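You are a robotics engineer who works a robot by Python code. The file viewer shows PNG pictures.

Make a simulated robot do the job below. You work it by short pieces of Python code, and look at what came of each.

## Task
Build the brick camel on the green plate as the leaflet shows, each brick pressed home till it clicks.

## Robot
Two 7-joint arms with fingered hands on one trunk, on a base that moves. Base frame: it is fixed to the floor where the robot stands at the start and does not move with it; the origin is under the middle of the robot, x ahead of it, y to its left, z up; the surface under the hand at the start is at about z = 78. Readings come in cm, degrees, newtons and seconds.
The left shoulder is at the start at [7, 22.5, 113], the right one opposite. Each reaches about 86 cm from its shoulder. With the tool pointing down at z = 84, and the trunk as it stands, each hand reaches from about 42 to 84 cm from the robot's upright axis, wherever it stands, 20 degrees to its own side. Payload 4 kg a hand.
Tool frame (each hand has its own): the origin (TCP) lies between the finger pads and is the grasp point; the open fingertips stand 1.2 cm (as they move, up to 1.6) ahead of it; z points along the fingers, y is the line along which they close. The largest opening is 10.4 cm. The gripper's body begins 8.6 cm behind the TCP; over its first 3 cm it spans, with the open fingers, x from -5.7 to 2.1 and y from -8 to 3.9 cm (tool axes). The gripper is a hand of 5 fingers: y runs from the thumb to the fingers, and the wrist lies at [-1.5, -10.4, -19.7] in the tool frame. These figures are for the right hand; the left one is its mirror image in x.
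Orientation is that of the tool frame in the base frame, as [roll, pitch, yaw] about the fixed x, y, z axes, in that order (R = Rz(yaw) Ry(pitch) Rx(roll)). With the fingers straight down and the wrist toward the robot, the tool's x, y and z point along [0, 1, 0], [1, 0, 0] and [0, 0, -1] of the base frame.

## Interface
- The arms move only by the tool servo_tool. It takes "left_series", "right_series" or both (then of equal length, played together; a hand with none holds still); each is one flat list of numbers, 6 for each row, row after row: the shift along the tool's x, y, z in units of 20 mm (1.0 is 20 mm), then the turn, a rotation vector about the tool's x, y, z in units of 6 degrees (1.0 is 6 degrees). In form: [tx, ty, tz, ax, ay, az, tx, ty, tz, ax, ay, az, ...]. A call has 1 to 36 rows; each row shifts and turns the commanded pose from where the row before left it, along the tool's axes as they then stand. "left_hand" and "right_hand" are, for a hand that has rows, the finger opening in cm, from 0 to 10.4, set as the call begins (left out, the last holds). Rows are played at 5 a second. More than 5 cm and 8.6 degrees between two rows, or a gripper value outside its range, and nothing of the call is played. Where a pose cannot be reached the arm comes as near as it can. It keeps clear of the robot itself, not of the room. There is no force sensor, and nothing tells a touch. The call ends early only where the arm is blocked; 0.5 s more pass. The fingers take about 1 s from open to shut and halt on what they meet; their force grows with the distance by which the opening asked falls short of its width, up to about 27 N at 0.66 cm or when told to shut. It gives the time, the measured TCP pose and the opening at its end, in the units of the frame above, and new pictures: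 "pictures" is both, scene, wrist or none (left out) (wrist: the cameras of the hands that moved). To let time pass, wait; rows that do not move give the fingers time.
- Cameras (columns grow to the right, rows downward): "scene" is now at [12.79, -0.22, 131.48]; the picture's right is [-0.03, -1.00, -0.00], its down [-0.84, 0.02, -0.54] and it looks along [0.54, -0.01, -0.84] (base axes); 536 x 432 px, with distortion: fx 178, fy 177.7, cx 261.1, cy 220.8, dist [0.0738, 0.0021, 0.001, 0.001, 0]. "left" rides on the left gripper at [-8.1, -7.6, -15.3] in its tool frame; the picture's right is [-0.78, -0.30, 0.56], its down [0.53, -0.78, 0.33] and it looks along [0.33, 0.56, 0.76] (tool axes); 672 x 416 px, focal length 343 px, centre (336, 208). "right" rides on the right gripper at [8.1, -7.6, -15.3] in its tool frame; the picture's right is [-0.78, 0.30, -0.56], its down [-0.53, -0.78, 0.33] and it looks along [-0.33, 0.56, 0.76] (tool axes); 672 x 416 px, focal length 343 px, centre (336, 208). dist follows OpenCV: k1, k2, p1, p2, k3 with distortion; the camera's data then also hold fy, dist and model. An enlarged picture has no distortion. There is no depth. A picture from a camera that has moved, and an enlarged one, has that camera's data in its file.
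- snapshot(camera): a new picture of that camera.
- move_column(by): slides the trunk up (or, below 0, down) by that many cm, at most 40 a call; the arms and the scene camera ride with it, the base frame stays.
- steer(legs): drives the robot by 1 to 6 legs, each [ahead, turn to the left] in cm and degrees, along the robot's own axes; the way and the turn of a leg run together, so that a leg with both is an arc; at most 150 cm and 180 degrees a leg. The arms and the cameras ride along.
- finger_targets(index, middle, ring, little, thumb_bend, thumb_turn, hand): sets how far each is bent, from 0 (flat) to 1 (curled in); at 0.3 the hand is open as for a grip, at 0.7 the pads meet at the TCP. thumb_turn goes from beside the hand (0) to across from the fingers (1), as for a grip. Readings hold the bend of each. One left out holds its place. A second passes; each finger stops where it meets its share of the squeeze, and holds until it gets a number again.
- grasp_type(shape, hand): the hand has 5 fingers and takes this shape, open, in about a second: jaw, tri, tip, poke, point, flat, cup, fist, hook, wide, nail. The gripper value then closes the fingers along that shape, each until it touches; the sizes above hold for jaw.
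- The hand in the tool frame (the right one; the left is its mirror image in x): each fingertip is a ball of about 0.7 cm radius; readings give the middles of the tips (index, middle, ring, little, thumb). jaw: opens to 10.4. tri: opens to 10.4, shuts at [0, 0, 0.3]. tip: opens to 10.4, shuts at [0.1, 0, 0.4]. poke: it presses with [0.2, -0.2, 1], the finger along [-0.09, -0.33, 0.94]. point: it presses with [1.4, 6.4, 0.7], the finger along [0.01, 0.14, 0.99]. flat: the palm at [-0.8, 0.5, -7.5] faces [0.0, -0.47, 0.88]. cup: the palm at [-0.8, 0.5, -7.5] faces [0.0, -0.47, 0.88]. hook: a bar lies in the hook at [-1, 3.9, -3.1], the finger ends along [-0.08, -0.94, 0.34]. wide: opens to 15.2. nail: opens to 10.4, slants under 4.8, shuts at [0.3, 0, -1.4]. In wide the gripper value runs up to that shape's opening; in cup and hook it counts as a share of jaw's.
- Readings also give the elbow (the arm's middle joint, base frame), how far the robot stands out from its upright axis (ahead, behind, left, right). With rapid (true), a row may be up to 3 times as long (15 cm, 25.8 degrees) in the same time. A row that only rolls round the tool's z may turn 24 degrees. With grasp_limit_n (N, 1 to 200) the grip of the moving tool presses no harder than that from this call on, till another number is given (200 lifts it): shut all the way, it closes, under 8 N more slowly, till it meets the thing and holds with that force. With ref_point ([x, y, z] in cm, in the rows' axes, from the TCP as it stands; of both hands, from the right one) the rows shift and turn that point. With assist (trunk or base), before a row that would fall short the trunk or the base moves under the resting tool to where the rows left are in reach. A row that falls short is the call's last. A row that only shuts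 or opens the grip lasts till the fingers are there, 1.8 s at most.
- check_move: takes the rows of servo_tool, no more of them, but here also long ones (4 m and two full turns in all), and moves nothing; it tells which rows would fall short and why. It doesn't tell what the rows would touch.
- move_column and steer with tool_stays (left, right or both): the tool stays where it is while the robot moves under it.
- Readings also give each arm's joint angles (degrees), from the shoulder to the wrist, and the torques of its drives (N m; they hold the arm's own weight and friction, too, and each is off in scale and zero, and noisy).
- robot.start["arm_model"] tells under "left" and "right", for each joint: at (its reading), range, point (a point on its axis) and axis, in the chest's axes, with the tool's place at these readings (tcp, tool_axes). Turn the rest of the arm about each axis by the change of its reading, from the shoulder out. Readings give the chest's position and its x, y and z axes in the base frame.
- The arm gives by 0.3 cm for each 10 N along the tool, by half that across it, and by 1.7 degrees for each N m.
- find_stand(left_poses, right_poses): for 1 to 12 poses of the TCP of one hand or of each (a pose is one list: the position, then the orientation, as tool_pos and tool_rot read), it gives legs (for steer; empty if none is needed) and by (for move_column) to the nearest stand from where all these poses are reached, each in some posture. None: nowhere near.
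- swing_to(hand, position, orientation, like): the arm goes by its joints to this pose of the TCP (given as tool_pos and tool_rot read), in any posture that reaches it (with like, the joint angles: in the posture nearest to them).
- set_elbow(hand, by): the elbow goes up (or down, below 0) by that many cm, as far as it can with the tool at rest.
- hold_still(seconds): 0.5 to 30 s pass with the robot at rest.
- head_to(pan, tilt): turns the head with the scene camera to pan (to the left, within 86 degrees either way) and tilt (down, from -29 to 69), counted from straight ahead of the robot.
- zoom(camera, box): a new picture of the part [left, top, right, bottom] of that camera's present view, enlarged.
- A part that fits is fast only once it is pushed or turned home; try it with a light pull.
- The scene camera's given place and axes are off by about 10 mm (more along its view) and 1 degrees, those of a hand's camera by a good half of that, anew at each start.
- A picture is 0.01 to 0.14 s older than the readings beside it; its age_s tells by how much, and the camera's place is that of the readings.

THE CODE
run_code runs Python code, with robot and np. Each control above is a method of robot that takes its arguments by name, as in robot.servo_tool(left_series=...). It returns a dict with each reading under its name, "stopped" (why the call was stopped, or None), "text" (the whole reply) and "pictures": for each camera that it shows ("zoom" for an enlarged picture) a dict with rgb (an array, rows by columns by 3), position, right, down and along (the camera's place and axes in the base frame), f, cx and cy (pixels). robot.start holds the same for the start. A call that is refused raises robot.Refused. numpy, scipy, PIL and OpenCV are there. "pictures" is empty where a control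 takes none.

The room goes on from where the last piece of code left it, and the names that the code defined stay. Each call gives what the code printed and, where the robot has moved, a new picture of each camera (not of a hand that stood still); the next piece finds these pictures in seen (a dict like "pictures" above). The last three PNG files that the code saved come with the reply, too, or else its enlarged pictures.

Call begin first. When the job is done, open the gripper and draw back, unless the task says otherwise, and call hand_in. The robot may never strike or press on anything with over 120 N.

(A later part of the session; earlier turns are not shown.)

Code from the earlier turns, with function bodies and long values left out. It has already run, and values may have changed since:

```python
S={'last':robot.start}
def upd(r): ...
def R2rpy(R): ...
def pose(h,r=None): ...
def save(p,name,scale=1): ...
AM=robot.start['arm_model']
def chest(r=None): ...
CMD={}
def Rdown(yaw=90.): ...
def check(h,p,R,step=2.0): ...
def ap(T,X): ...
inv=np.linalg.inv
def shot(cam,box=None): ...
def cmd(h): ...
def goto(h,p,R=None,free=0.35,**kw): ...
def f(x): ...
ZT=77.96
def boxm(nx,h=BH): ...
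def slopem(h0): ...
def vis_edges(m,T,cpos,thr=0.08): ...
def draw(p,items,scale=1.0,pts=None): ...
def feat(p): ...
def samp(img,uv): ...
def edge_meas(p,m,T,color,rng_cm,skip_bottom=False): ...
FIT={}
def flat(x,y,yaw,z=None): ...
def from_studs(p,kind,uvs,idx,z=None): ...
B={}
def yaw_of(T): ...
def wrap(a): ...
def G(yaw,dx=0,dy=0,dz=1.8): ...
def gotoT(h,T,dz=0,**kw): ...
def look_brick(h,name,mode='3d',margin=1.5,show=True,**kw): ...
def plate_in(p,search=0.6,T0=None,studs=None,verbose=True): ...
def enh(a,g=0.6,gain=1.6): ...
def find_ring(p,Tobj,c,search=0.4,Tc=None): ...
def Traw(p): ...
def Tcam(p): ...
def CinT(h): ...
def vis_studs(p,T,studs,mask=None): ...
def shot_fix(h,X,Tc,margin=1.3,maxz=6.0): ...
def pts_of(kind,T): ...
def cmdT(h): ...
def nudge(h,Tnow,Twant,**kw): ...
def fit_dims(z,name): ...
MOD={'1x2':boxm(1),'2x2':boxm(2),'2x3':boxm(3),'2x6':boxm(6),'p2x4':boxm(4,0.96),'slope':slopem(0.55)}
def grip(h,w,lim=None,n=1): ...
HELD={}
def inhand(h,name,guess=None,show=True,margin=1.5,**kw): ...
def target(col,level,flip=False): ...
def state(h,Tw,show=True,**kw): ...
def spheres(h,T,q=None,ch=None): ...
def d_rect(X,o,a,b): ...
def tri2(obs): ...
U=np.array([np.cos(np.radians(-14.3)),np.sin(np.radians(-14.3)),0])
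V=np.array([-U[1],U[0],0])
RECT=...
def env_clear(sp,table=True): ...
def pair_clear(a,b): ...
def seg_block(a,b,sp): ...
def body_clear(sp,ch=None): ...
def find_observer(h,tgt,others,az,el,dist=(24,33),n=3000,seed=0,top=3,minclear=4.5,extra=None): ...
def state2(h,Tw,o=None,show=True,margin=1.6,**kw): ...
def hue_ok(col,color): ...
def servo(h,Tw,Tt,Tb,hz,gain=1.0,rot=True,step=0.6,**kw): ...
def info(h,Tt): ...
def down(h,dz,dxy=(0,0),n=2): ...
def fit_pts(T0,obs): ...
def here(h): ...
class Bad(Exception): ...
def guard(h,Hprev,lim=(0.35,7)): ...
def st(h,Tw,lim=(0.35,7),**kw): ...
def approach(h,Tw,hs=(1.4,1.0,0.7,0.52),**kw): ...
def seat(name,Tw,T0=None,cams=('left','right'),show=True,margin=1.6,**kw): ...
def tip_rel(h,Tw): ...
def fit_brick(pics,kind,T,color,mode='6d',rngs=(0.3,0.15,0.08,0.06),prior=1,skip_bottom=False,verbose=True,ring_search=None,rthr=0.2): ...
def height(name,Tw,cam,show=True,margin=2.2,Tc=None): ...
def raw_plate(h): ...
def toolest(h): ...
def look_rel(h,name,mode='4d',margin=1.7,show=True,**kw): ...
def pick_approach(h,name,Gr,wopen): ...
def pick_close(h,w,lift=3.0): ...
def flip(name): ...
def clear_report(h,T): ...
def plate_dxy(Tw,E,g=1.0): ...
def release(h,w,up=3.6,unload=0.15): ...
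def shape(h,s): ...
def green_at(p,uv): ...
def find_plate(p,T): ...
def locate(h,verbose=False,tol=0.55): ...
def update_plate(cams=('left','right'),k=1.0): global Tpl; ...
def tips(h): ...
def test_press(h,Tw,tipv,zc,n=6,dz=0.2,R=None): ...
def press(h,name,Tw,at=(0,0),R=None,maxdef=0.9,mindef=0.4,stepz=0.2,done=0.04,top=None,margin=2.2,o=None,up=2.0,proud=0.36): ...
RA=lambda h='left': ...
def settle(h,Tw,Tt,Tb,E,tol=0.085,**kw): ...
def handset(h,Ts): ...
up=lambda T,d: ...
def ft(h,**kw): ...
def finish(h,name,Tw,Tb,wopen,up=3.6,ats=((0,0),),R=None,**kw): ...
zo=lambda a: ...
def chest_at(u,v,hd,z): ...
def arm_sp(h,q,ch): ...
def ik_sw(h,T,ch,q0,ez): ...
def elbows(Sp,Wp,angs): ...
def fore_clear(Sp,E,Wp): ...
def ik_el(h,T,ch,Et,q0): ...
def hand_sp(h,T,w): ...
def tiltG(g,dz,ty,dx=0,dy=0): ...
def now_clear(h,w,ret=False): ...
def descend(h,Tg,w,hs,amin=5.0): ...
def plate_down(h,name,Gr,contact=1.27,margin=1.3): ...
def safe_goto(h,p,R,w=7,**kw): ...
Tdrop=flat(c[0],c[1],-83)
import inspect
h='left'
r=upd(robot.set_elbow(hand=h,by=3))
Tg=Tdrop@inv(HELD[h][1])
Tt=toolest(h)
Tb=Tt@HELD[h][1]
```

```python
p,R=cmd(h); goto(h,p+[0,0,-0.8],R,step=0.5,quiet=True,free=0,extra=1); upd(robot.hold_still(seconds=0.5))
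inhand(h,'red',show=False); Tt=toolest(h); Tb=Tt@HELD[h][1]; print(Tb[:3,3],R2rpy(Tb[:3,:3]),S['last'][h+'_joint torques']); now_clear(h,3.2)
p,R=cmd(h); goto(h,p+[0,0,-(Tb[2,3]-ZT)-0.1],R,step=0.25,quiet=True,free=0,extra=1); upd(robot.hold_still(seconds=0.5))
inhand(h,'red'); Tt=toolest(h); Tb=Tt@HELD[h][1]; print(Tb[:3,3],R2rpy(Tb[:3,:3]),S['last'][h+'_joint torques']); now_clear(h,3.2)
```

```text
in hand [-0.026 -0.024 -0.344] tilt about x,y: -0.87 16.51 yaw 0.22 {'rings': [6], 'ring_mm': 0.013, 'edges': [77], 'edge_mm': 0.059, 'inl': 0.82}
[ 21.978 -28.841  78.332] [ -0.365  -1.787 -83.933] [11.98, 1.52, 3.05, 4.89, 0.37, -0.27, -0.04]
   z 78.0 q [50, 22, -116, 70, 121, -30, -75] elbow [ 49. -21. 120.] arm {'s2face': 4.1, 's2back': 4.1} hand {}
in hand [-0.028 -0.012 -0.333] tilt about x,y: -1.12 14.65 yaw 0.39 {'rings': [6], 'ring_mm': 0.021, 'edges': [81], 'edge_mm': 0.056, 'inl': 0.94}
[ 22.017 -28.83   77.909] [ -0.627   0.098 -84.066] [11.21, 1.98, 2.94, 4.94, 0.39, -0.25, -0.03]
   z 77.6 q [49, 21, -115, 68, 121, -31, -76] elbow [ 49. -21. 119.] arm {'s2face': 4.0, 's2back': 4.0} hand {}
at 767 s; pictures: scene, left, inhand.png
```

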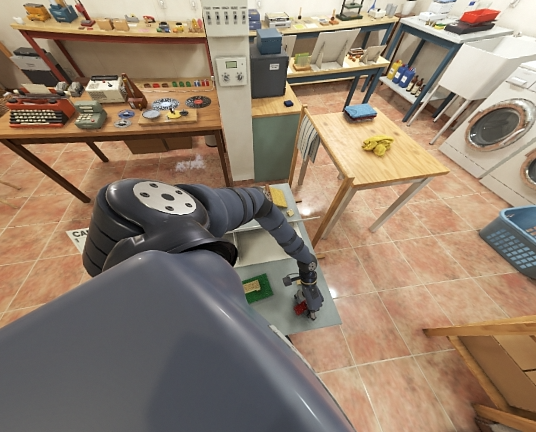

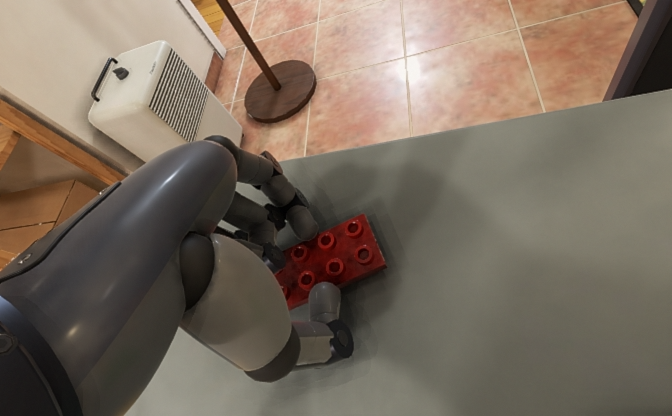

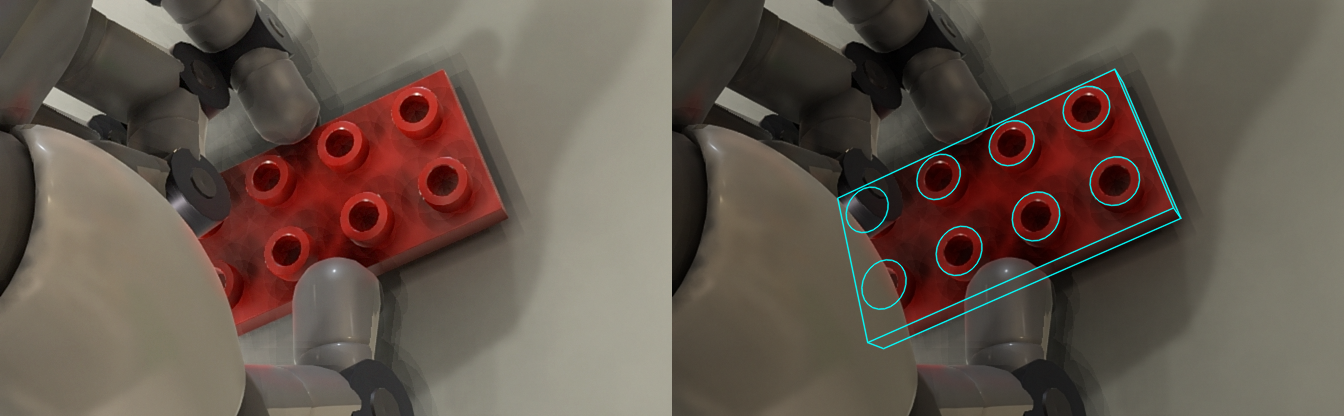

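```python
B['red'][2]=flat(Tb[0,3],Tb[1,3],yaw_of(Tb))
grip(h,4.2,n=5)
p,R=cmd(h); goto(h,p+[0,0,4.5],R,step=0.8,quiet=True,free=0); upd(robot.hold_still(seconds=0.5)); HELD.pop(h)
Tt,T=look_rel(h,'red',margin=1.5)
now_clear(h,4.2)
```

```text
grip 4.08 [[-0.08, 2.76, -1.35], [0.93, -0.37, -4.71], [-0.14, -2.91, -1.53]]
red [ 22.056 -28.676  78.096] -84.1 {'rings': [6], 'ring_mm': 0.176, 'edges': [103], 'edge_mm': 0.062, 'inl': 1.0}
   z 82.1 q [57, 24, -120, 80, 119, -28, -67] elbow [ 51. -23. 123.] arm {'s2face': 5.3, 's2back': 5.3} hand {}
at 771 s; pictures: scene, left, look.png
```

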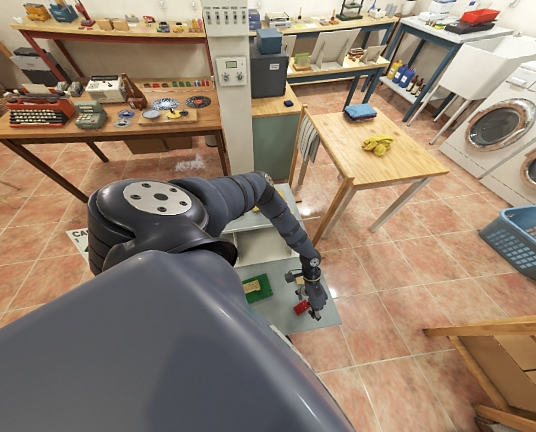

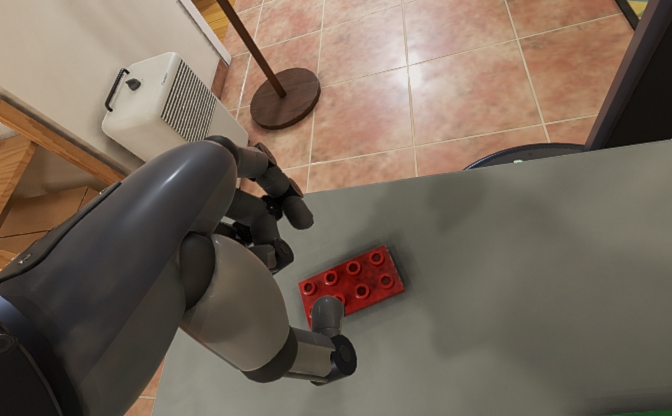

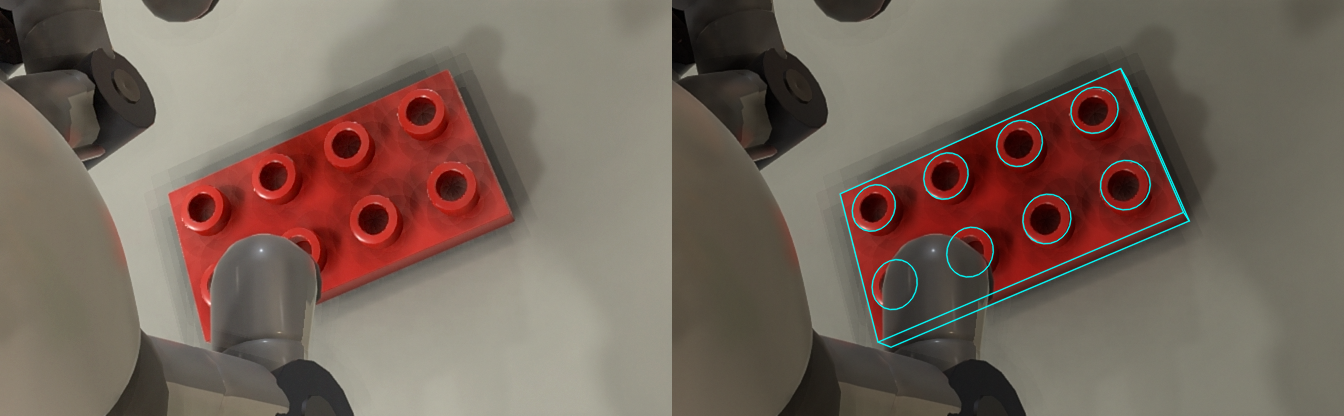

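```python
p,R=pose(h)
safe_goto(h,[p[0],p[1],95],Rdown(-80),w=4.2,step=2.5)
shape(h,'tri'); grip(h,4.8,200,n=4)
safe_goto(h,[p[0]+8,p[1]-3,111],Rdown(-60),w=4.8,step=3)
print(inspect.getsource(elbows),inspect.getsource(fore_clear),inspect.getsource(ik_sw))
print(AM['left']['range'], chest())
```

```text
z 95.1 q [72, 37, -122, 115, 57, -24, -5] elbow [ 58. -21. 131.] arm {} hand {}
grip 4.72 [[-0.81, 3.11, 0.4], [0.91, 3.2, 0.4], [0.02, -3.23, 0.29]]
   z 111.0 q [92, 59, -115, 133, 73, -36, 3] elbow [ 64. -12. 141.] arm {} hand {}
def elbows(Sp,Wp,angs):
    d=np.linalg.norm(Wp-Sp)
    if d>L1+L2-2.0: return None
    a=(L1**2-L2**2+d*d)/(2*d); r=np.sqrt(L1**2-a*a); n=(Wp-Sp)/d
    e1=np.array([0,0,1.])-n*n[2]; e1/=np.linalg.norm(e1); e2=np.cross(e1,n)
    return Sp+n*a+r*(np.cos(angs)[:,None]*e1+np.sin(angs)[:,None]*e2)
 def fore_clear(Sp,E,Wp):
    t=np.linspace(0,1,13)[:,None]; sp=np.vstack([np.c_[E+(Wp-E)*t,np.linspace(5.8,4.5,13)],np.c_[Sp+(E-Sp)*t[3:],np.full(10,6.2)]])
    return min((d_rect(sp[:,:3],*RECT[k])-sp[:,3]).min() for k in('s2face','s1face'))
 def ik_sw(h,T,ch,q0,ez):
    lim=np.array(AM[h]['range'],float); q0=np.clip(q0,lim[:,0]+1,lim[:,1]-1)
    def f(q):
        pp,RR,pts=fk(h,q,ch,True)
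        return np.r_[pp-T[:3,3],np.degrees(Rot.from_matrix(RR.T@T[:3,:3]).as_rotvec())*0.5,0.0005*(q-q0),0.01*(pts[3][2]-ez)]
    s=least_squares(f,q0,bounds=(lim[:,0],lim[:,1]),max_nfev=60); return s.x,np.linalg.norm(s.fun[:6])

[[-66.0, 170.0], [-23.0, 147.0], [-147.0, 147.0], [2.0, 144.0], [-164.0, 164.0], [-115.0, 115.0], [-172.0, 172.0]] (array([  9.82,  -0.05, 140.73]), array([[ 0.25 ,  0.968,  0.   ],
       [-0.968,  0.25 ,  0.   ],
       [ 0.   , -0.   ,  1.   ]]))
at 779 s; pictures: scene, left
```

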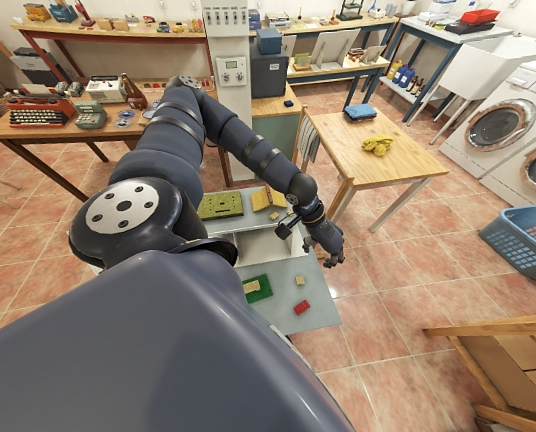

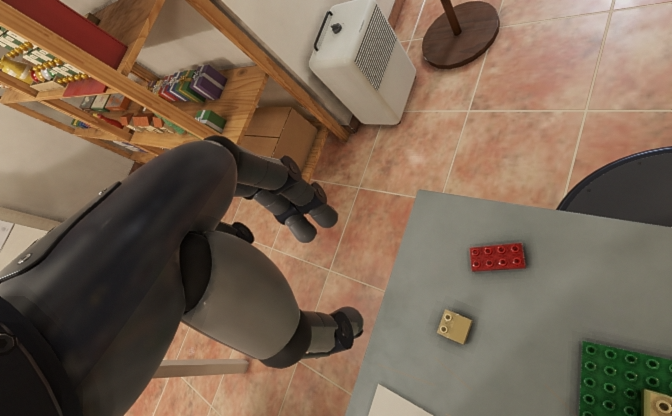

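```python
lim=np.array(AM[h]['range'],float)
def plan_g(Tg,w,zs=(129,132,135,138),q0=None,show=True):
    c0,Rc=chest(); out=[]
    for z in zs:
        ch=(np.array([c0[0],c0[1],z]),Rc)
        best=None
        for qq in ([[70,40,-110,60,100,-40,0],[70,60,-100,60,120,-40,-60],[70,60,-100,60,60,-40,60],[70,50,-120,50,150,-40,-100]] if q0 is None else [q0]):
            for Et in ([55,-10,140],[50,-20,135]):
                q,e=ik_el(h,Tg,ch,np.array(Et,float),np.array(qq,float))
                if e>0.15: continue
                sp,el=arm_sp(h,q,ch); a=min(env_clear(sp,False).values()); mg=np.minimum(q-lim[:,0],lim[:,1]-q).min()
                sc=min(a,8)+min(mg,12)*0.3
                if best is None or sc>best[0]: best=(sc,q,el,a,mg,e)
        if show: print('  z',z, None if best is None else (best[1].round(0).tolist(),best[2].round(0).tolist(),'arm %.1f mg %.0f e %.2f'%best[3:]))
        out.append(best)
    return out
for name,g,w,tys in (('slpC',0,4.8,(0,-5,-10)),('head',180,4.4,(0,-5,-10))):
    for ty in tys:
        Tg=B[name][2]@tiltG(g,1.6,ty)
        print(name,ty,R2rpy(Tg[:3,:3]).round(0),{k:round(v,1) for k,v in env_clear(hand_sp(h,Tg,w),False).items() if v<6})
        plan_g(Tg,w)
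```

```text
slpC 0 [180.   0.  11.] {'s2face': 1.7, 'roofR': 2.7, 'ridge': 4.6, 'ridge2': 5.4}
  z 129 ([82.0, 42.0, -147.0, 62.0, -46.0, -2.0, 172.0], [60.0, -20.0, 124.0], 'arm 8.7 mg 0 e 0.02')
  z 132 ([77.0, 39.0, -146.0, 55.0, 91.0, 4.0, 37.0], [59.0, -21.0, 124.0], 'arm 8.7 mg 1 e 0.02')
  z 135 ([65.0, 39.0, -128.0, 46.0, 164.0, -3.0, -49.0], [58.0, -19.0, 123.0], 'arm 8.7 mg 0 e 0.02')
  z 138 ([57.0, 35.0, -118.0, 35.0, 164.0, -7.0, -55.0], [56.0, -19.0, 122.0], 'arm 8.0 mg 0 e 0.02')
slpC -5 [180.   5.  11.] {'s2face': 3.2, 'roofR': 2.7, 'ridge': 3.9, 'ridge2': 4.7}
  z 129 ([77.0, 46.0, -134.0, 58.0, 164.0, -5.0, -45.0], [61.0, -18.0, 122.0], 'arm 9.3 mg 0 e 0.02')
  z 132 ([68.0, 44.0, -126.0, 51.0, 164.0, -7.0, -49.0], [60.0, -18.0, 122.0], 'arm 9.3 mg 0 e 0.02')
  z 135 ([60.0, 41.0, -117.0, 42.0, 164.0, -10.0, -54.0], [58.0, -18.0, 121.0], 'arm 9.3 mg 0 e 0.02')
  z 138 ([58.0, 32.0, -132.0, 28.0, 26.0, 16.0, 99.0], [55.0, -20.0, 122.0], 'arm 8.2 mg 15 e 0.04')
slpC -10 [180.  10.  11.] {'s2face': 3.8, 'roofL': 5.4, 'roofR': 2.4, 'ridge': 3.2, 'ridge2': 4.0}
  z 129 ([71.0, 48.0, -124.0, 54.0, 164.0, -12.0, -48.0], [61.0, -16.0, 120.0], 'arm 8.5 mg 0 e 0.02')
  z 132 ([63.0, 45.0, -116.0, 46.0, 164.0, -14.0, -52.0], [60.0, -17.0, 120.0], 'arm 8.5 mg 0 e 0.02')
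  z 135 ([56.0, 40.0, -107.0, 35.0, 164.0, -18.0, -57.0], [58.0, -17.0, 120.0], 'arm 8.5 mg 0 e 0.02')
  z 138 ([54.0, 29.0, -131.0, 17.0, 24.0, 27.0, 105.0], [53.0, -20.0, 120.0], 'arm 6.9 mg 15 e 0.10')
head 0 [180.   0. 112.] {'s2face': 2.2, 'roofL': -0.1, 'roofR': 0.3, 'ridge': 1.2, 'ridge2': 0.2}
  z 129 ([84.0, 34.0, -146.0, 67.0, 79.0, -60.0, 145.0], [57.0, -23.0, 124.0], 'arm 2.8 mg 1 e 0.02')
  z 132 ([77.0, 33.0, -140.0, 60.0, 77.0, -60.0, 143.0], [57.0, -23.0, 124.0], 'arm 2.8 mg 7 e 0.02')
  z 135 ([70.0, 32.0, -134.0, 53.0, 74.0, -60.0, 141.0], [56.0, -23.0, 124.0], 'arm 2.8 mg 13 e 0.02')
  z 138 ([62.0, 29.0, -127.0, 43.0, 72.0, -59.0, 137.0], [54.0, -22.0, 123.0], 'arm 2.8 mg 20 e 0.03')
head -5 [180.   5. 112.] {'s2face': 1.6, 's2back': 5.9, 'roofL': 0.2, 'roofR': 0.7, 'ridge': 1.5, 'ridge2': 0.5}
  z 129 ([85.0, 36.0, -147.0, 71.0, 73.0, -58.0, 154.0], [58.0, -23.0, 125.0], 'arm 1.9 mg 0 e 0.02')
  z 132 ([78.0, 35.0, -142.0, 65.0, 70.0, -58.0, 152.0], [57.0, -23.0, 125.0], 'arm 1.9 mg 5 e 0.02')
  z 135 ([71.0, 34.0, -135.0, 58.0, 68.0, -58.0, 150.0], [57.0, -22.0, 124.0], 'arm 1.9 mg 12 e 0.02')
  z 138 ([63.0, 32.0, -129.0, 49.0, 66.0, -57.0, 147.0], [55.0, -22.0, 124.0], 'arm 1.9 mg 18 e 0.02')
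head -10 [180.  10. 112.] {'s2face': 0.5, 's2back': 5.0, 'roofL': 0.5, 'roofR': 1.0, 'ridge': 1.6, 'ridge2': 0.9}
  z 129 ([85.0, 37.0, -147.0, 75.0, 65.0, -57.0, 162.0], [59.0, -22.0, 125.0], 'arm 0.8 mg 0 e 0.02')
  z 132 ([78.0, 36.0, -143.0, 69.0, 64.0, -57.0, 161.0], [58.0, -22.0, 125.0], 'arm 0.8 mg 4 e 0.02')
  z 135 ([71.0, 35.0, -137.0, 62.0, 61.0, -56.0, 159.0], [57.0, -22.0, 125.0], 'arm 0.8 mg 10 e 0.02')
  z 138 ([64.0, 33.0, -130.0, 54.0, 59.0, -55.0, 156.0], [56.0, -21.0, 124.0], 'arm 0.8 mg 16 e 0.02')
at 779 s; pictures: none, as the robot has not moved
```

```python
safe_goto(h,[45,-42,112],Rdown(-25),w=4.8,step=3)
Tg=B['slpC'][2]@tiltG(0,1.6,-6)
safe_goto(h,[63,-48,112],Tg[:3,:3],w=4.8,step=3)
upd(robot.hold_still(seconds=0.5))
p=shot(h); save(draw(p,[(B[n][0],B[n][2]) for n in ('slpC','head')],scale=2),'a.png')
print(chest()[0])
```

```text
z 111.8 q [93, 68, -111, 115, 74, -36, 15] elbow [ 66.  -8. 141.] arm {} hand {}
   z 111.9 q [90, 68, -108, 89, 81, -36, 25] elbow [ 66.  -7. 141.] arm {} hand {}
[  9.84  -0.05 141.25]
at 785 s; pictures: scene, left, a.png
```

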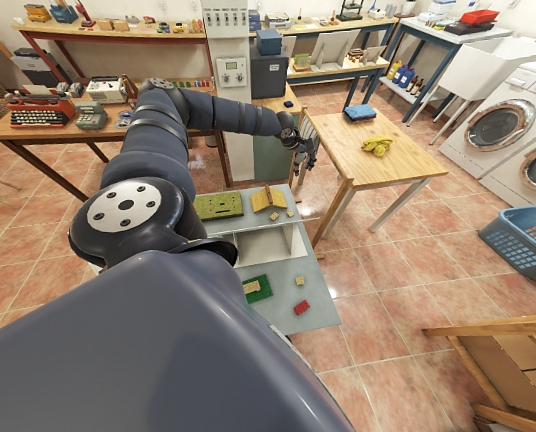

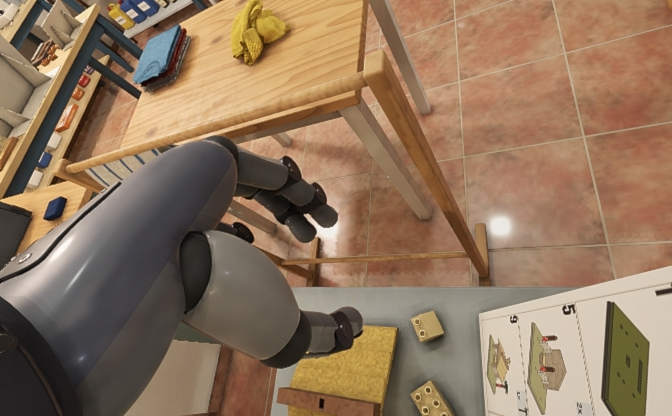

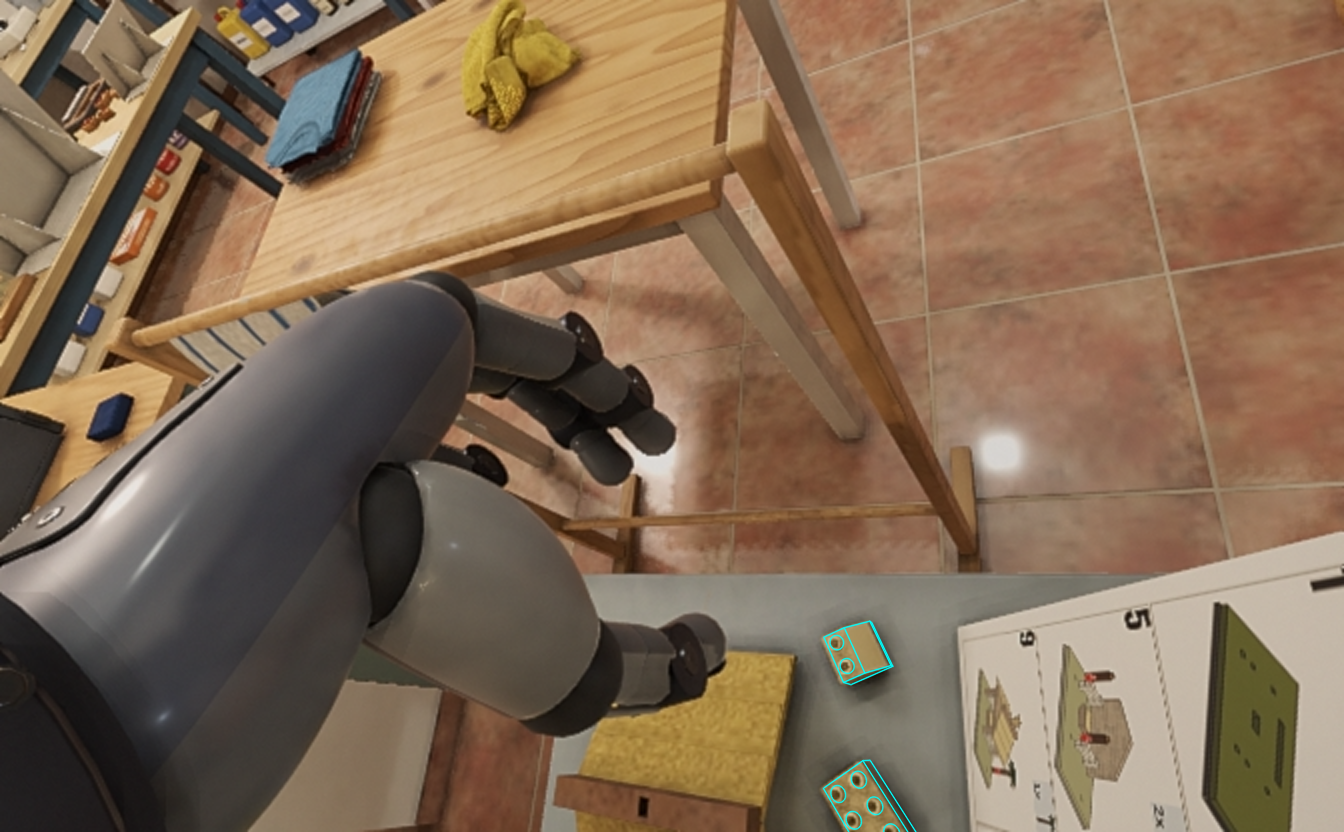

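```python
r=upd(robot.move_column(by=-6)); CMD.clear(); print(r['stopped'],chest()[0]); now_clear(h,4.8)
ok=descend(h,Tg,4.8,(22,17,13,10,7,5)); print(ok,chest()[0])
```

```text
None [  9.7    0.12 135.11]
   z 106.0 q [92, 68, -110, 89, 82, -35, 25] elbow [ 66.  -7. 135.] arm {} hand {}
   z 101.4 q [85, 64, -109, 79, 88, -29, 16] elbow [ 65.  -9. 133.] arm {} hand {}
   z 96.5 q [78, 61, -108, 74, 89, -24, 14] elbow [ 65. -11. 131.] arm {} hand {}
   z 92.5 q [74, 58, -110, 70, 93, -19, 11] elbow [ 64. -12. 129.] arm {} hand {}
   z 89.6 q [69, 55, -107, 64, 98, -17, 5] elbow [ 63. -13. 127.] arm {} hand {}
   z 86.5 q [63, 52, -102, 58, 103, -16, -3] elbow [ 62. -14. 125.] arm {} hand {}
   z 84.7 q [59, 50, -99, 55, 106, -15, -8] elbow [ 61. -14. 123.] arm {} hand {'roofR': 5.7}
True [  9.8   -0.02 134.96]
at 792 s; pictures: scene, right, left
```

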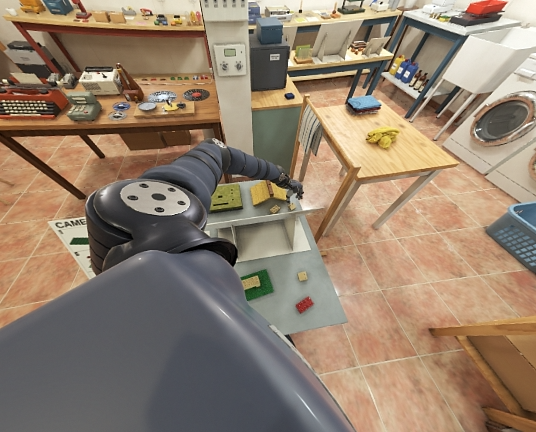

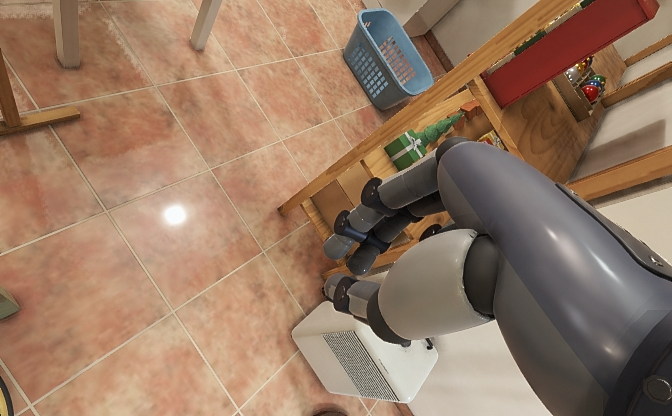

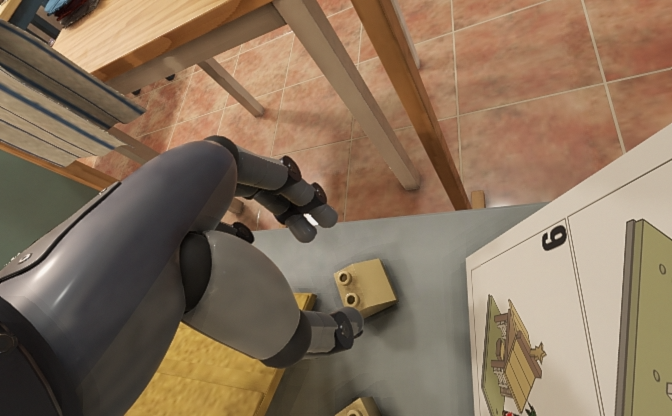

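```python
Gr=tiltG(0,1.5,-6,dx=0.4)
Tg=B['slpC'][2]@Gr
print(check(h,Tg[:3,3],Tg[:3,:3])); print({k:round(v,1) for k,v in env_clear(hand_sp(h,Tg,4.8),False).items() if v<6})
pick_approach(h,'slpC',Gr,4.8); now_clear(h,4.8)
```

```text
every row is in reach
left fingertips at the last pose, as now bent (base frame): [[65.7, -51.8, 79.1], [67.4, -51.5, 78.9], [68.9, -47.3, 84.7], [70.0, -47.0, 85.2], [65.3, -45.5, 79.1]]
{'s2face': 3.8, 'roofL': 5.6, 'roofR': 2.3, 'ridge': 3.5, 'ridge2': 4.3}
slpC [ 65.624 -48.86   77.903] 10.7 {'rings': [2], 'ring_mm': 0.128, 'edges': [101], 'edge_mm': 0.093, 'inl': 0.82}
slpC [ 65.632 -48.88   77.888] 10.7 {'rings': [2], 'ring_mm': 0.12, 'edges': [119], 'edge_mm': 0.129, 'inl': 0.83}
   off mm [ 0.  -0.2 12.7]
slpC [ 65.642 -48.894  77.883] 10.8 {'rings': [2], 'ring_mm': 0.159, 'edges': [120], 'edge_mm': 0.112, 'inl': 0.84}
   off (tool) mm [ 0.2 -0.7  0.2] [-0.2 -0.1  0.1]
   z 79.3 q [48, 41, -81, 38, 117, -20, -32] elbow [ 58. -15. 118.] arm {'s2face': 7.3, 's2back': 7.3, 'roofL': 11.7, 'roofR': 11.7, 'ridge': 8.8, 'ridge2': 9.0} hand {'s2face': 4.0, 'roofL': 5.5, 'roofR': 2.2, 'ridge': 3.3, 'ridge2': 4.1}
at 797 s; pictures: scene, left, look.png
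```

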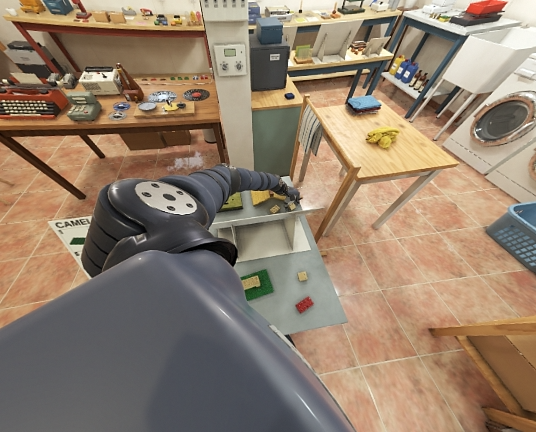

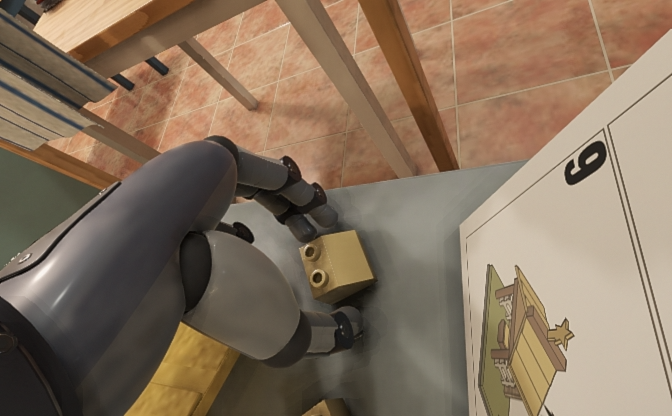

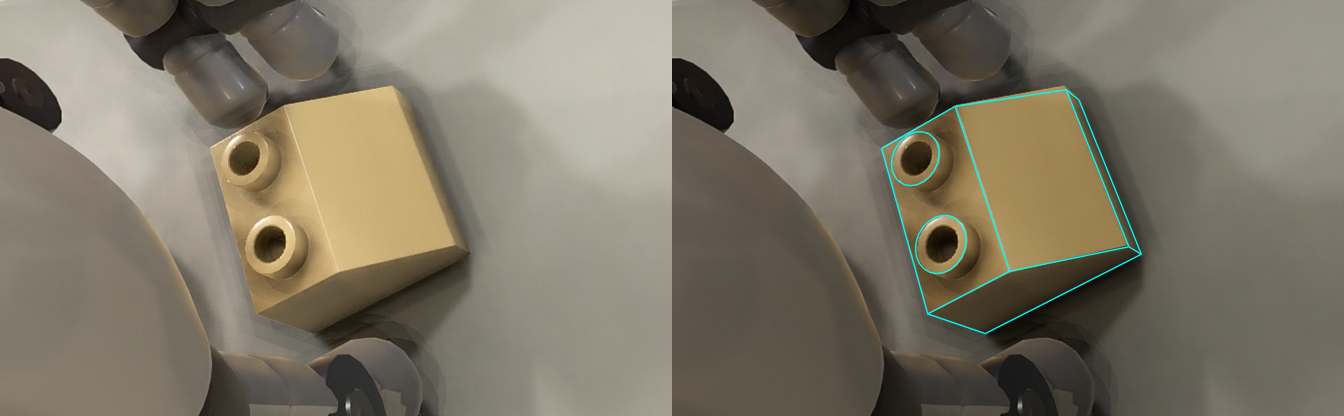

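```python
Tt=toolest(h); z=shot_fix(h,pts_of('slope',B['slpC'][2]),Tt@CinT(h),1.5)
M0=MOD['slope']
for h0 in (0.5,0.55,0.6,0.64,0.68,0.72):
    m=slopem(h0); 
    for k in M0:
        if k not in m: m[k]=M0[k]
    MOD['slope']=m
    T=fit_brick([z],'slope',B['slpC'][2],'tan','6d',verbose=False); print(h0,T[:3,3],R2rpy(T[:3,:3]),FIT['info'])
MOD['slope']=M0
```

```text
0.5 [ 65.692 -48.909  77.845] [-0.563 -1.626 11.003] {'rings': [2], 'ring_mm': 0.034, 'edges': [116], 'edge_mm': 0.12, 'inl': 0.89}
0.55 [ 65.679 -48.905  77.868] [-0.709 -1.63  11.033] {'rings': [2], 'ring_mm': 0.025, 'edges': [118], 'edge_mm': 0.108, 'inl': 0.91}
0.6 [ 65.641 -48.891  77.917] [-0.636 -1.057 11.073] {'rings': [2], 'ring_mm': 0.03, 'edges': [122], 'edge_mm': 0.111, 'inl': 0.89}
0.64 [ 65.605 -48.874  77.963] [-0.587 -0.699 10.936] {'rings': [2], 'ring_mm': 0.03, 'edges': [124], 'edge_mm': 0.084, 'inl': 0.9}
0.68 [ 65.59  -48.865  77.982] [-0.574 -0.667 10.819] {'rings': [2], 'ring_mm': 0.055, 'edges': [122], 'edge_mm': 0.052, 'inl': 0.89}
0.72 [ 65.584 -48.861  77.987] [-0.582 -0.762 10.736] {'rings': [2], 'ring_mm': 0.055, 'edges': [121], 'edge_mm': 0.04, 'inl': 0.88}
at 797 s; pictures: 2724_zoom.png
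```

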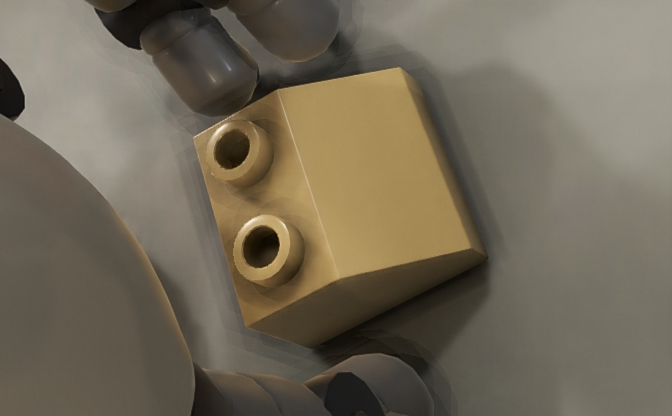

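```python
m=slopem(0.70)
for k in M0:
    if k not in m: m[k]=M0[k]
MOD['slope']=m
pick_close(h,2.75); now_clear(h,3)
inhand(h,'slpC')
```

```text
grip 2.85 [[-0.75, 1.84, 0.39], [0.91, 2.0, 0.43], [-0.02, -2.42, 0.26]]
in hand [0.104 0.389 1.985] tilt about x,y: -8.00 9.42 yaw 3.54 {'rings': [2], 'ring_mm': 0.173, 'edges': [86], 'edge_mm': 0.07, 'inl': 0.83}
in hand [0.076 0.257 2.068] tilt about x,y: -6.10 9.83 yaw 3.58 {'rings': [2], 'ring_mm': 0.182, 'edges': [84], 'edge_mm': 0.066, 'inl': 0.89}
   z 83.2 q [55, 47, -94, 49, 113, -16, -18] elbow [ 61. -14. 121.] arm {'s2face': 11.1, 's2back': 11.1} hand {'s2face': 5.8, 'roofR': 4.0, 'ridge': 5.6}
in hand [-0.376 -0.257  1.475] tilt about x,y: 0.41 6.31 yaw 1.55 {'rings': [2], 'ring_mm': 0.139, 'edges': [106], 'edge_mm': 0.042, 'inl': 0.99}
at 802 s; pictures: scene, left, inhand.png
```

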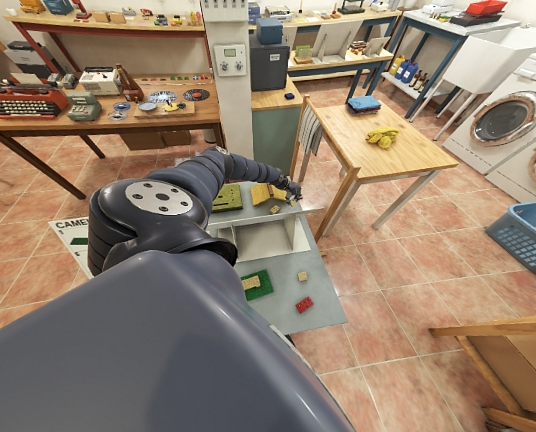

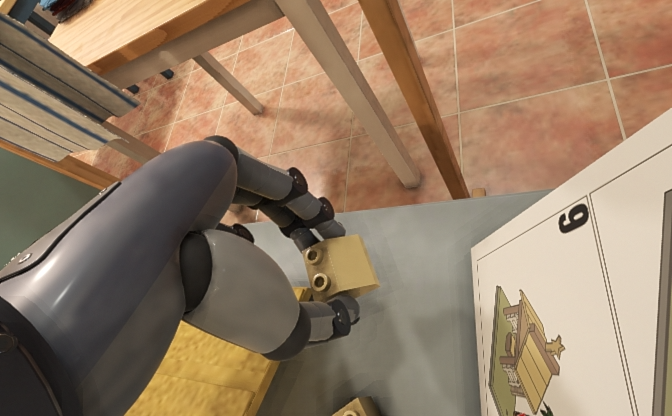

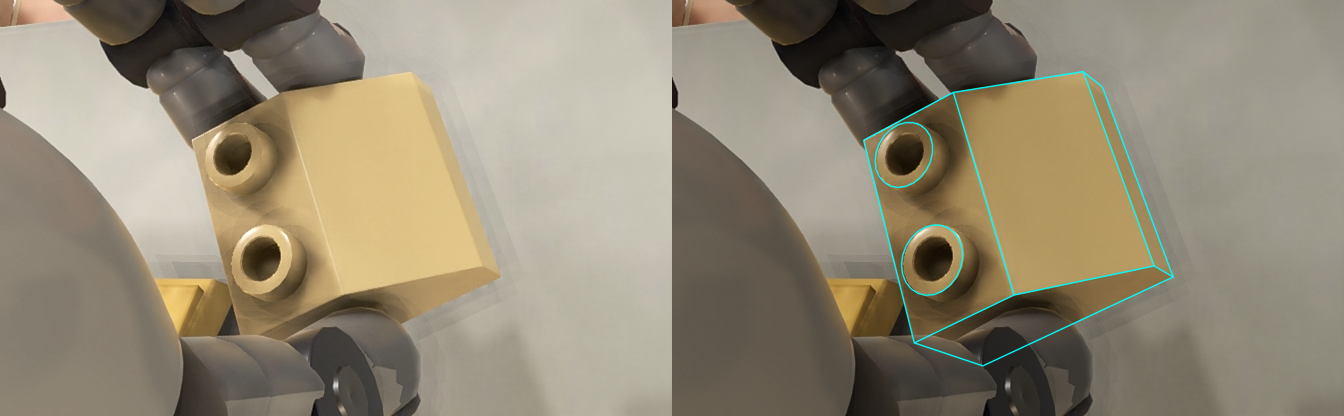

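```python
p,R=cmd(h)
for z in (88,94,100,105):
    safe_goto(h,[p[0]-(z-83)*0.08,p[1],z],R,w=3,step=2.5)
r=upd(robot.move_column(by=6)); CMD.clear(); now_clear(h,3)
inhand(h,'slpC',show=False)
uv=lambda u,v:(U*u+V*v)[:2]
c0,Rc=chest()
for (u,v) in ((27,-31),(28,-14),(36,-32),(43,-31),(43,-18),(36,-17)):
    for yw in (-80,-50,-20,10,40):
        x,y=uv(u,v); Tg=flat(x,y,yw)@inv(HELD[h][1])
        q,e=ik_el(h,Tg,(c0,Rc),np.array([50,-25,125.]),np.array([55,25,-115,75,110,-30,-60+(yw+80)]))
        sp,el=arm_sp(h,q,(c0,Rc)); mg=np.minimum(q-lim[:,0],lim[:,1]-q).min()
        print((u,v),yw,'e %.2f mg %.0f arm %.1f hand %.1f'%(e,mg,min(env_clear(sp,False).values()),min(env_clear(hand_sp(h,Tg,4.8),False).values())),q.round(0).tolist())
```

```text
z 88.0 q [66, 54, -104, 61, 101, -16, 0] elbow [ 63. -13. 126.] arm {} hand {}
   z 93.9 q [77, 59, -112, 72, 91, -19, 14] elbow [ 64. -12. 130.] arm {} hand {}
   z 100.3 q [85, 63, -111, 80, 86, -27, 20] elbow [ 65. -10. 133.] arm {} hand {}
   z 105.0 q [90, 66, -109, 84, 86, -34, 20] elbow [ 66.  -9. 135.] arm {} hand {}
   z 110.9 q [92, 66, -112, 84, 87, -33, 20] elbow [ 65.  -9. 141.] arm {} hand {}
in hand [-0.392 -0.268  1.44 ] tilt about x,y: 0.52 6.47 yaw 1.45 {'rings': [2], 'ring_mm': 0.147, 'edges': [106], 'edge_mm': 0.034, 'inl': 0.97}
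(27, -31) -80 e 0.01 mg 25 arm 7.1 hand 10.5 [56.0, 13.0, -122.0, 63.0, 134.0, -21.0, -79.0]
(27, -31) -50 e 0.00 mg 18 arm 7.4 hand 12.3 [58.0, 16.0, -129.0, 76.0, -5.0, -10.0, 85.0]
(27, -31) -20 e 0.00 mg 15 arm 8.9 hand 16.5 [57.0, 14.0, -132.0, 83.0, -9.0, -38.0, 115.0]
(27, -31) 10 e 0.01 mg 17 arm 10.5 hand 16.4 [53.0, 10.0, -130.0, 84.0, 1.0, -62.0, 130.0]
(27, -31) 40 e 0.01 mg 22 arm 11.6 hand 16.9 [49.0, 3.0, -125.0, 78.0, 15.0, -79.0, 146.0]
(28, -14) -80 e 0.00 mg 0 arm 5.4 hand 9.5 [63.0, 22.0, -147.0, 92.0, -71.0, -8.0, 128.0]
(28, -14) -50 e 0.00 mg 0 arm 5.6 hand 11.3 [58.0, 26.0, -147.0, 98.0, -41.0, -32.0, 117.0]
(28, -14) -20 e 0.01 mg 0 arm 6.7 hand 15.6 [53.0, 24.0, -147.0, 102.0, 151.0, 57.0, -51.0]
(28, -14) 10 e 0.01 mg 0 arm 8.2 hand 15.4 [49.0, 16.0, -147.0, 102.0, -13.0, -80.0, 147.0]
(28, -14) 40 e 0.01 mg 3 arm 9.1 hand 15.9 [46.0, 8.0, -144.0, 98.0, 8.0, -93.0, 168.0]
(36, -32) -80 e 0.00 mg 10 arm 1.4 hand 1.6 [59.0, 16.0, -125.0, 54.0, 154.0, -31.0, -100.0]
(36, -32) -50 e 0.00 mg 0 arm 1.9 hand 3.4 [59.0, 23.0, -126.0, 69.0, 164.0, -3.0, -88.0]
(36, -32) -20 e 0.00 mg 10 arm 4.8 hand 7.7 [62.0, 20.0, -137.0, 79.0, -19.0, -27.0, 126.0]
(36, -32) 10 e 0.00 mg 13 arm 7.6 hand 7.5 [59.0, 17.0, -134.0, 83.0, -1.0, -51.0, 134.0]
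(36, -32) 40 e 0.01 mg 19 arm 9.8 hand 8.0 [55.0, 12.0, -128.0, 80.0, 15.0, -70.0, 146.0]
(43, -31) -80 e 0.00 mg 0 arm -4.4 hand -4.3 [59.0, 19.0, -128.0, 47.0, 164.0, -40.0, -111.0]
(43, -31) -50 e 0.01 mg 0 arm -3.5 hand -3.5 [57.0, 29.0, -121.0, 64.0, 164.0, -13.0, -94.0]
(43, -31) -20 e 0.00 mg 1 arm 0.1 hand 0.8 [67.0, 23.0, -146.0, 76.0, -38.0, -23.0, 150.0]
(43, -31) 10 e 0.00 mg 5 arm 3.9 hand 0.7 [64.0, 21.0, -142.0, 82.0, -6.0, -44.0, 143.0]
(43, -31) 40 e 0.00 mg 13 arm 7.0 hand 1.2 [60.0, 18.0, -134.0, 82.0, 14.0, -62.0, 149.0]
(43, -18) -80 e 0.01 mg 0 arm -4.3 hand -4.3 [61.0, 37.0, -133.0, 75.0, 164.0, -24.0, -119.0]
(43, -18) -50 e 0.02 mg 0 arm -4.1 hand -3.5 [49.0, 47.0, -117.0, 84.0, 164.0, -5.0, -108.0]
(43, -18) -20 e 0.01 mg 0 arm -0.9 hand 0.8 [62.0, 38.0, -147.0, 92.0, -45.0, -34.0, 142.0]
(43, -18) 10 e 0.01 mg 0 arm 2.8 hand 0.6 [60.0, 33.0, -147.0, 97.0, -21.0, -57.0, 148.0]
(43, -18) 40 e 0.00 mg 0 arm 5.9 hand 1.1 [59.0, 24.0, -147.0, 98.0, 2.0, -73.0, 165.0]
(36, -17) -80 e 0.01 mg 0 arm -0.0 hand 1.6 [61.0, 33.0, -135.0, 84.0, 164.0, -12.0, -116.0]
(36, -17) -50 e 0.01 mg 0 arm 1.3 hand 3.4 [63.0, 32.0, -147.0, 92.0, -61.0, -21.0, 137.0]
(36, -17) -20 e 0.01 mg 0 arm 3.5 hand 7.7 [59.0, 31.0, -147.0, 98.0, -35.0, -44.0, 134.0]
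(36, -17) 10 e 0.00 mg 0 arm 6.2 hand 7.5 [56.0, 25.0, -147.0, 100.0, -16.0, -67.0, 147.0]
(36, -17) 40 e 0.01 mg 0 arm 8.9 hand 8.0 [55.0, 15.0, -147.0, 99.0, 7.0, -82.0, 168.0]
at 808 s; pictures: scene, right, left, 2746_zoom.png
```

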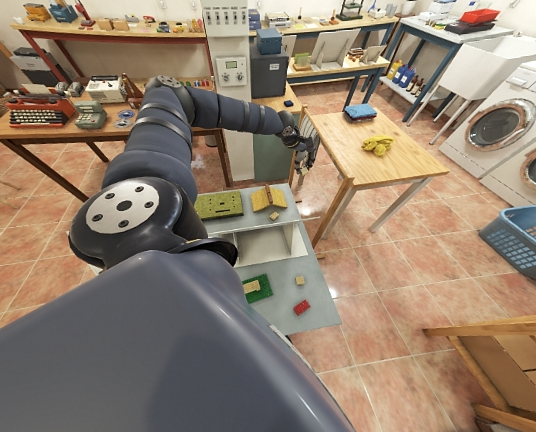

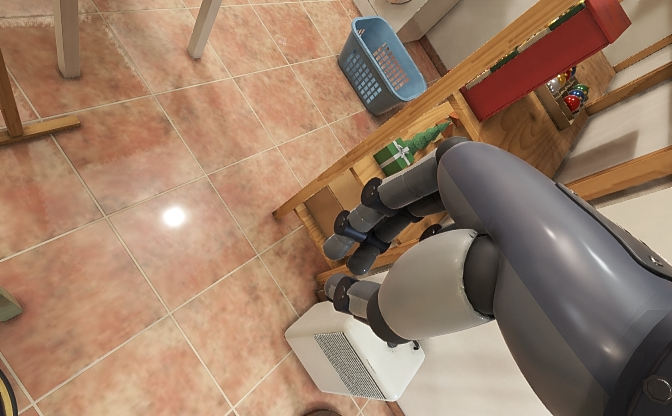

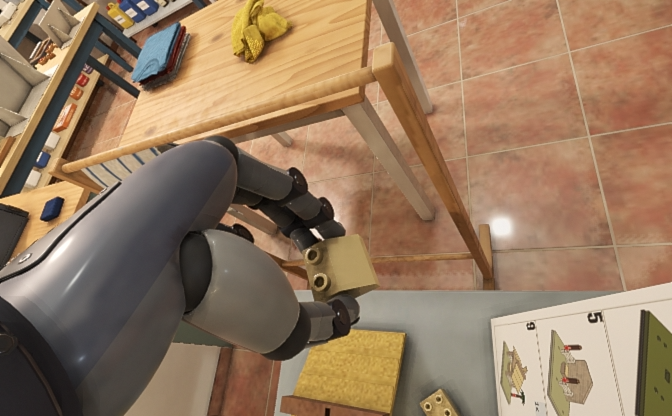

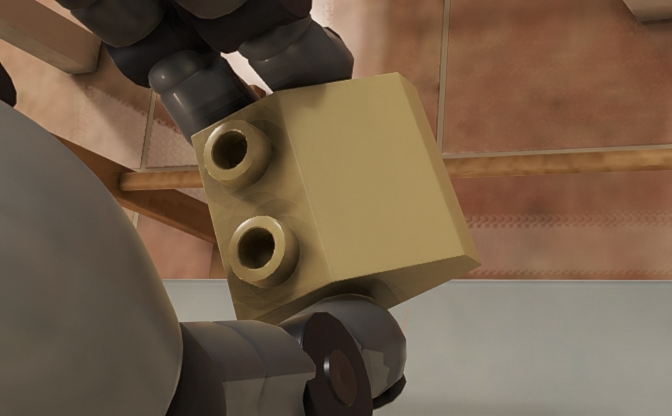

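```python
x,y=uv(33,-31.3); Tdrop=flat(x,y,40); Tg=Tdrop@inv(HELD[h][1]); print(Tg[:3,3],R2rpy(Tg[:3,:3]))
p,R=cmd(h)
safe_goto(h,[45,-43,112],Rdown(15),w=3,step=3)
safe_goto(h,[Tg[0,3]+3,Tg[1,3]-1,110],Rdown(15),w=3,step=3)
safe_goto(h,[Tg[0,3],Tg[1,3],100],Rdown(25),w=3,step=3)
print(check(h,Tg[:3,3]+[0,0,1],Tg[:3,:3]))
```

```text
[ 24.829 -38.307  79.349] [179.484   6.471  41.379]
   z 112.0 q [91, 60, -110, 122, 42, -61, 78] elbow [ 65. -12. 141.] arm {} hand {}
   z 109.9 q [83, 33, -108, 130, 35, -86, 106] elbow [ 56. -25. 137.] arm {} hand {}
   z 100.1 q [70, 22, -113, 118, 25, -92, 119] elbow [ 51. -26. 130.] arm {} hand {}
every row is in reach
left fingertips at the last pose, as now bent (base frame): [[25.4, -40.3, 79.9], [26.8, -39.2, 79.8], [26.7, -35.7, 85.6], [27.5, -34.8, 86.1], [23.1, -36.5, 80.0]]
at 814 s; pictures: scene, left
```

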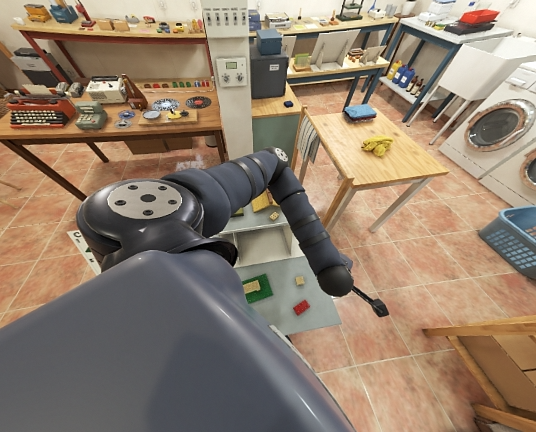

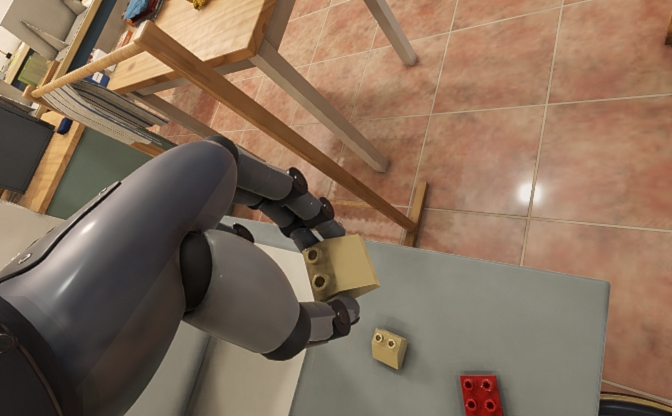

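```python
for dz in (14,8,4,2):
    a,b=safe_goto(h,Tg[:3,3]+[0,0,dz],Tg[:3,:3],w=3,step=2.0)
    if a<4: break
upd(robot.hold_still(seconds=0.5))
inhand(h,'slpC',show=False); Tt=toolest(h); Tb=Tt@HELD[h][1]; print(Tb[:3,3],R2rpy(Tb[:3,:3]))
p=shot(h); save(draw(p,[('slope',Tdrop),('slope',B['slpB'][2]),('p2x4',B['red'][2])],scale=2),'a.png')
```

```text
z 93.2 q [58, 21, -112, 108, 17, -92, 134] elbow [ 49. -24. 124.] arm {} hand {}
   z 87.1 q [54, 18, -116, 97, 13, -84, 137] elbow [ 48. -24. 121.] arm {'s2face': 11.1, 's2back': 11.1} hand {}
   z 83.4 q [50, 16, -117, 89, 11, -80, 138] elbow [ 46. -23. 120.] arm {'s2face': 9.9, 's2back': 9.9} hand {}
   z 81.3 q [48, 14, -117, 85, 9, -77, 138] elbow [ 45. -22. 119.] arm {'s2face': 9.4, 's2back': 9.4} hand {}
in hand [-0.396 -0.26   1.467] tilt about x,y: 0.33 6.62 yaw 1.66 {'rings': [2], 'ring_mm': 0.193, 'edges': [106], 'edge_mm': 0.041, 'inl': 0.99}
[ 24.27  -38.465  79.907] [-0.003 -0.213 39.671]
at 820 s; pictures: scene, left, a.png
```

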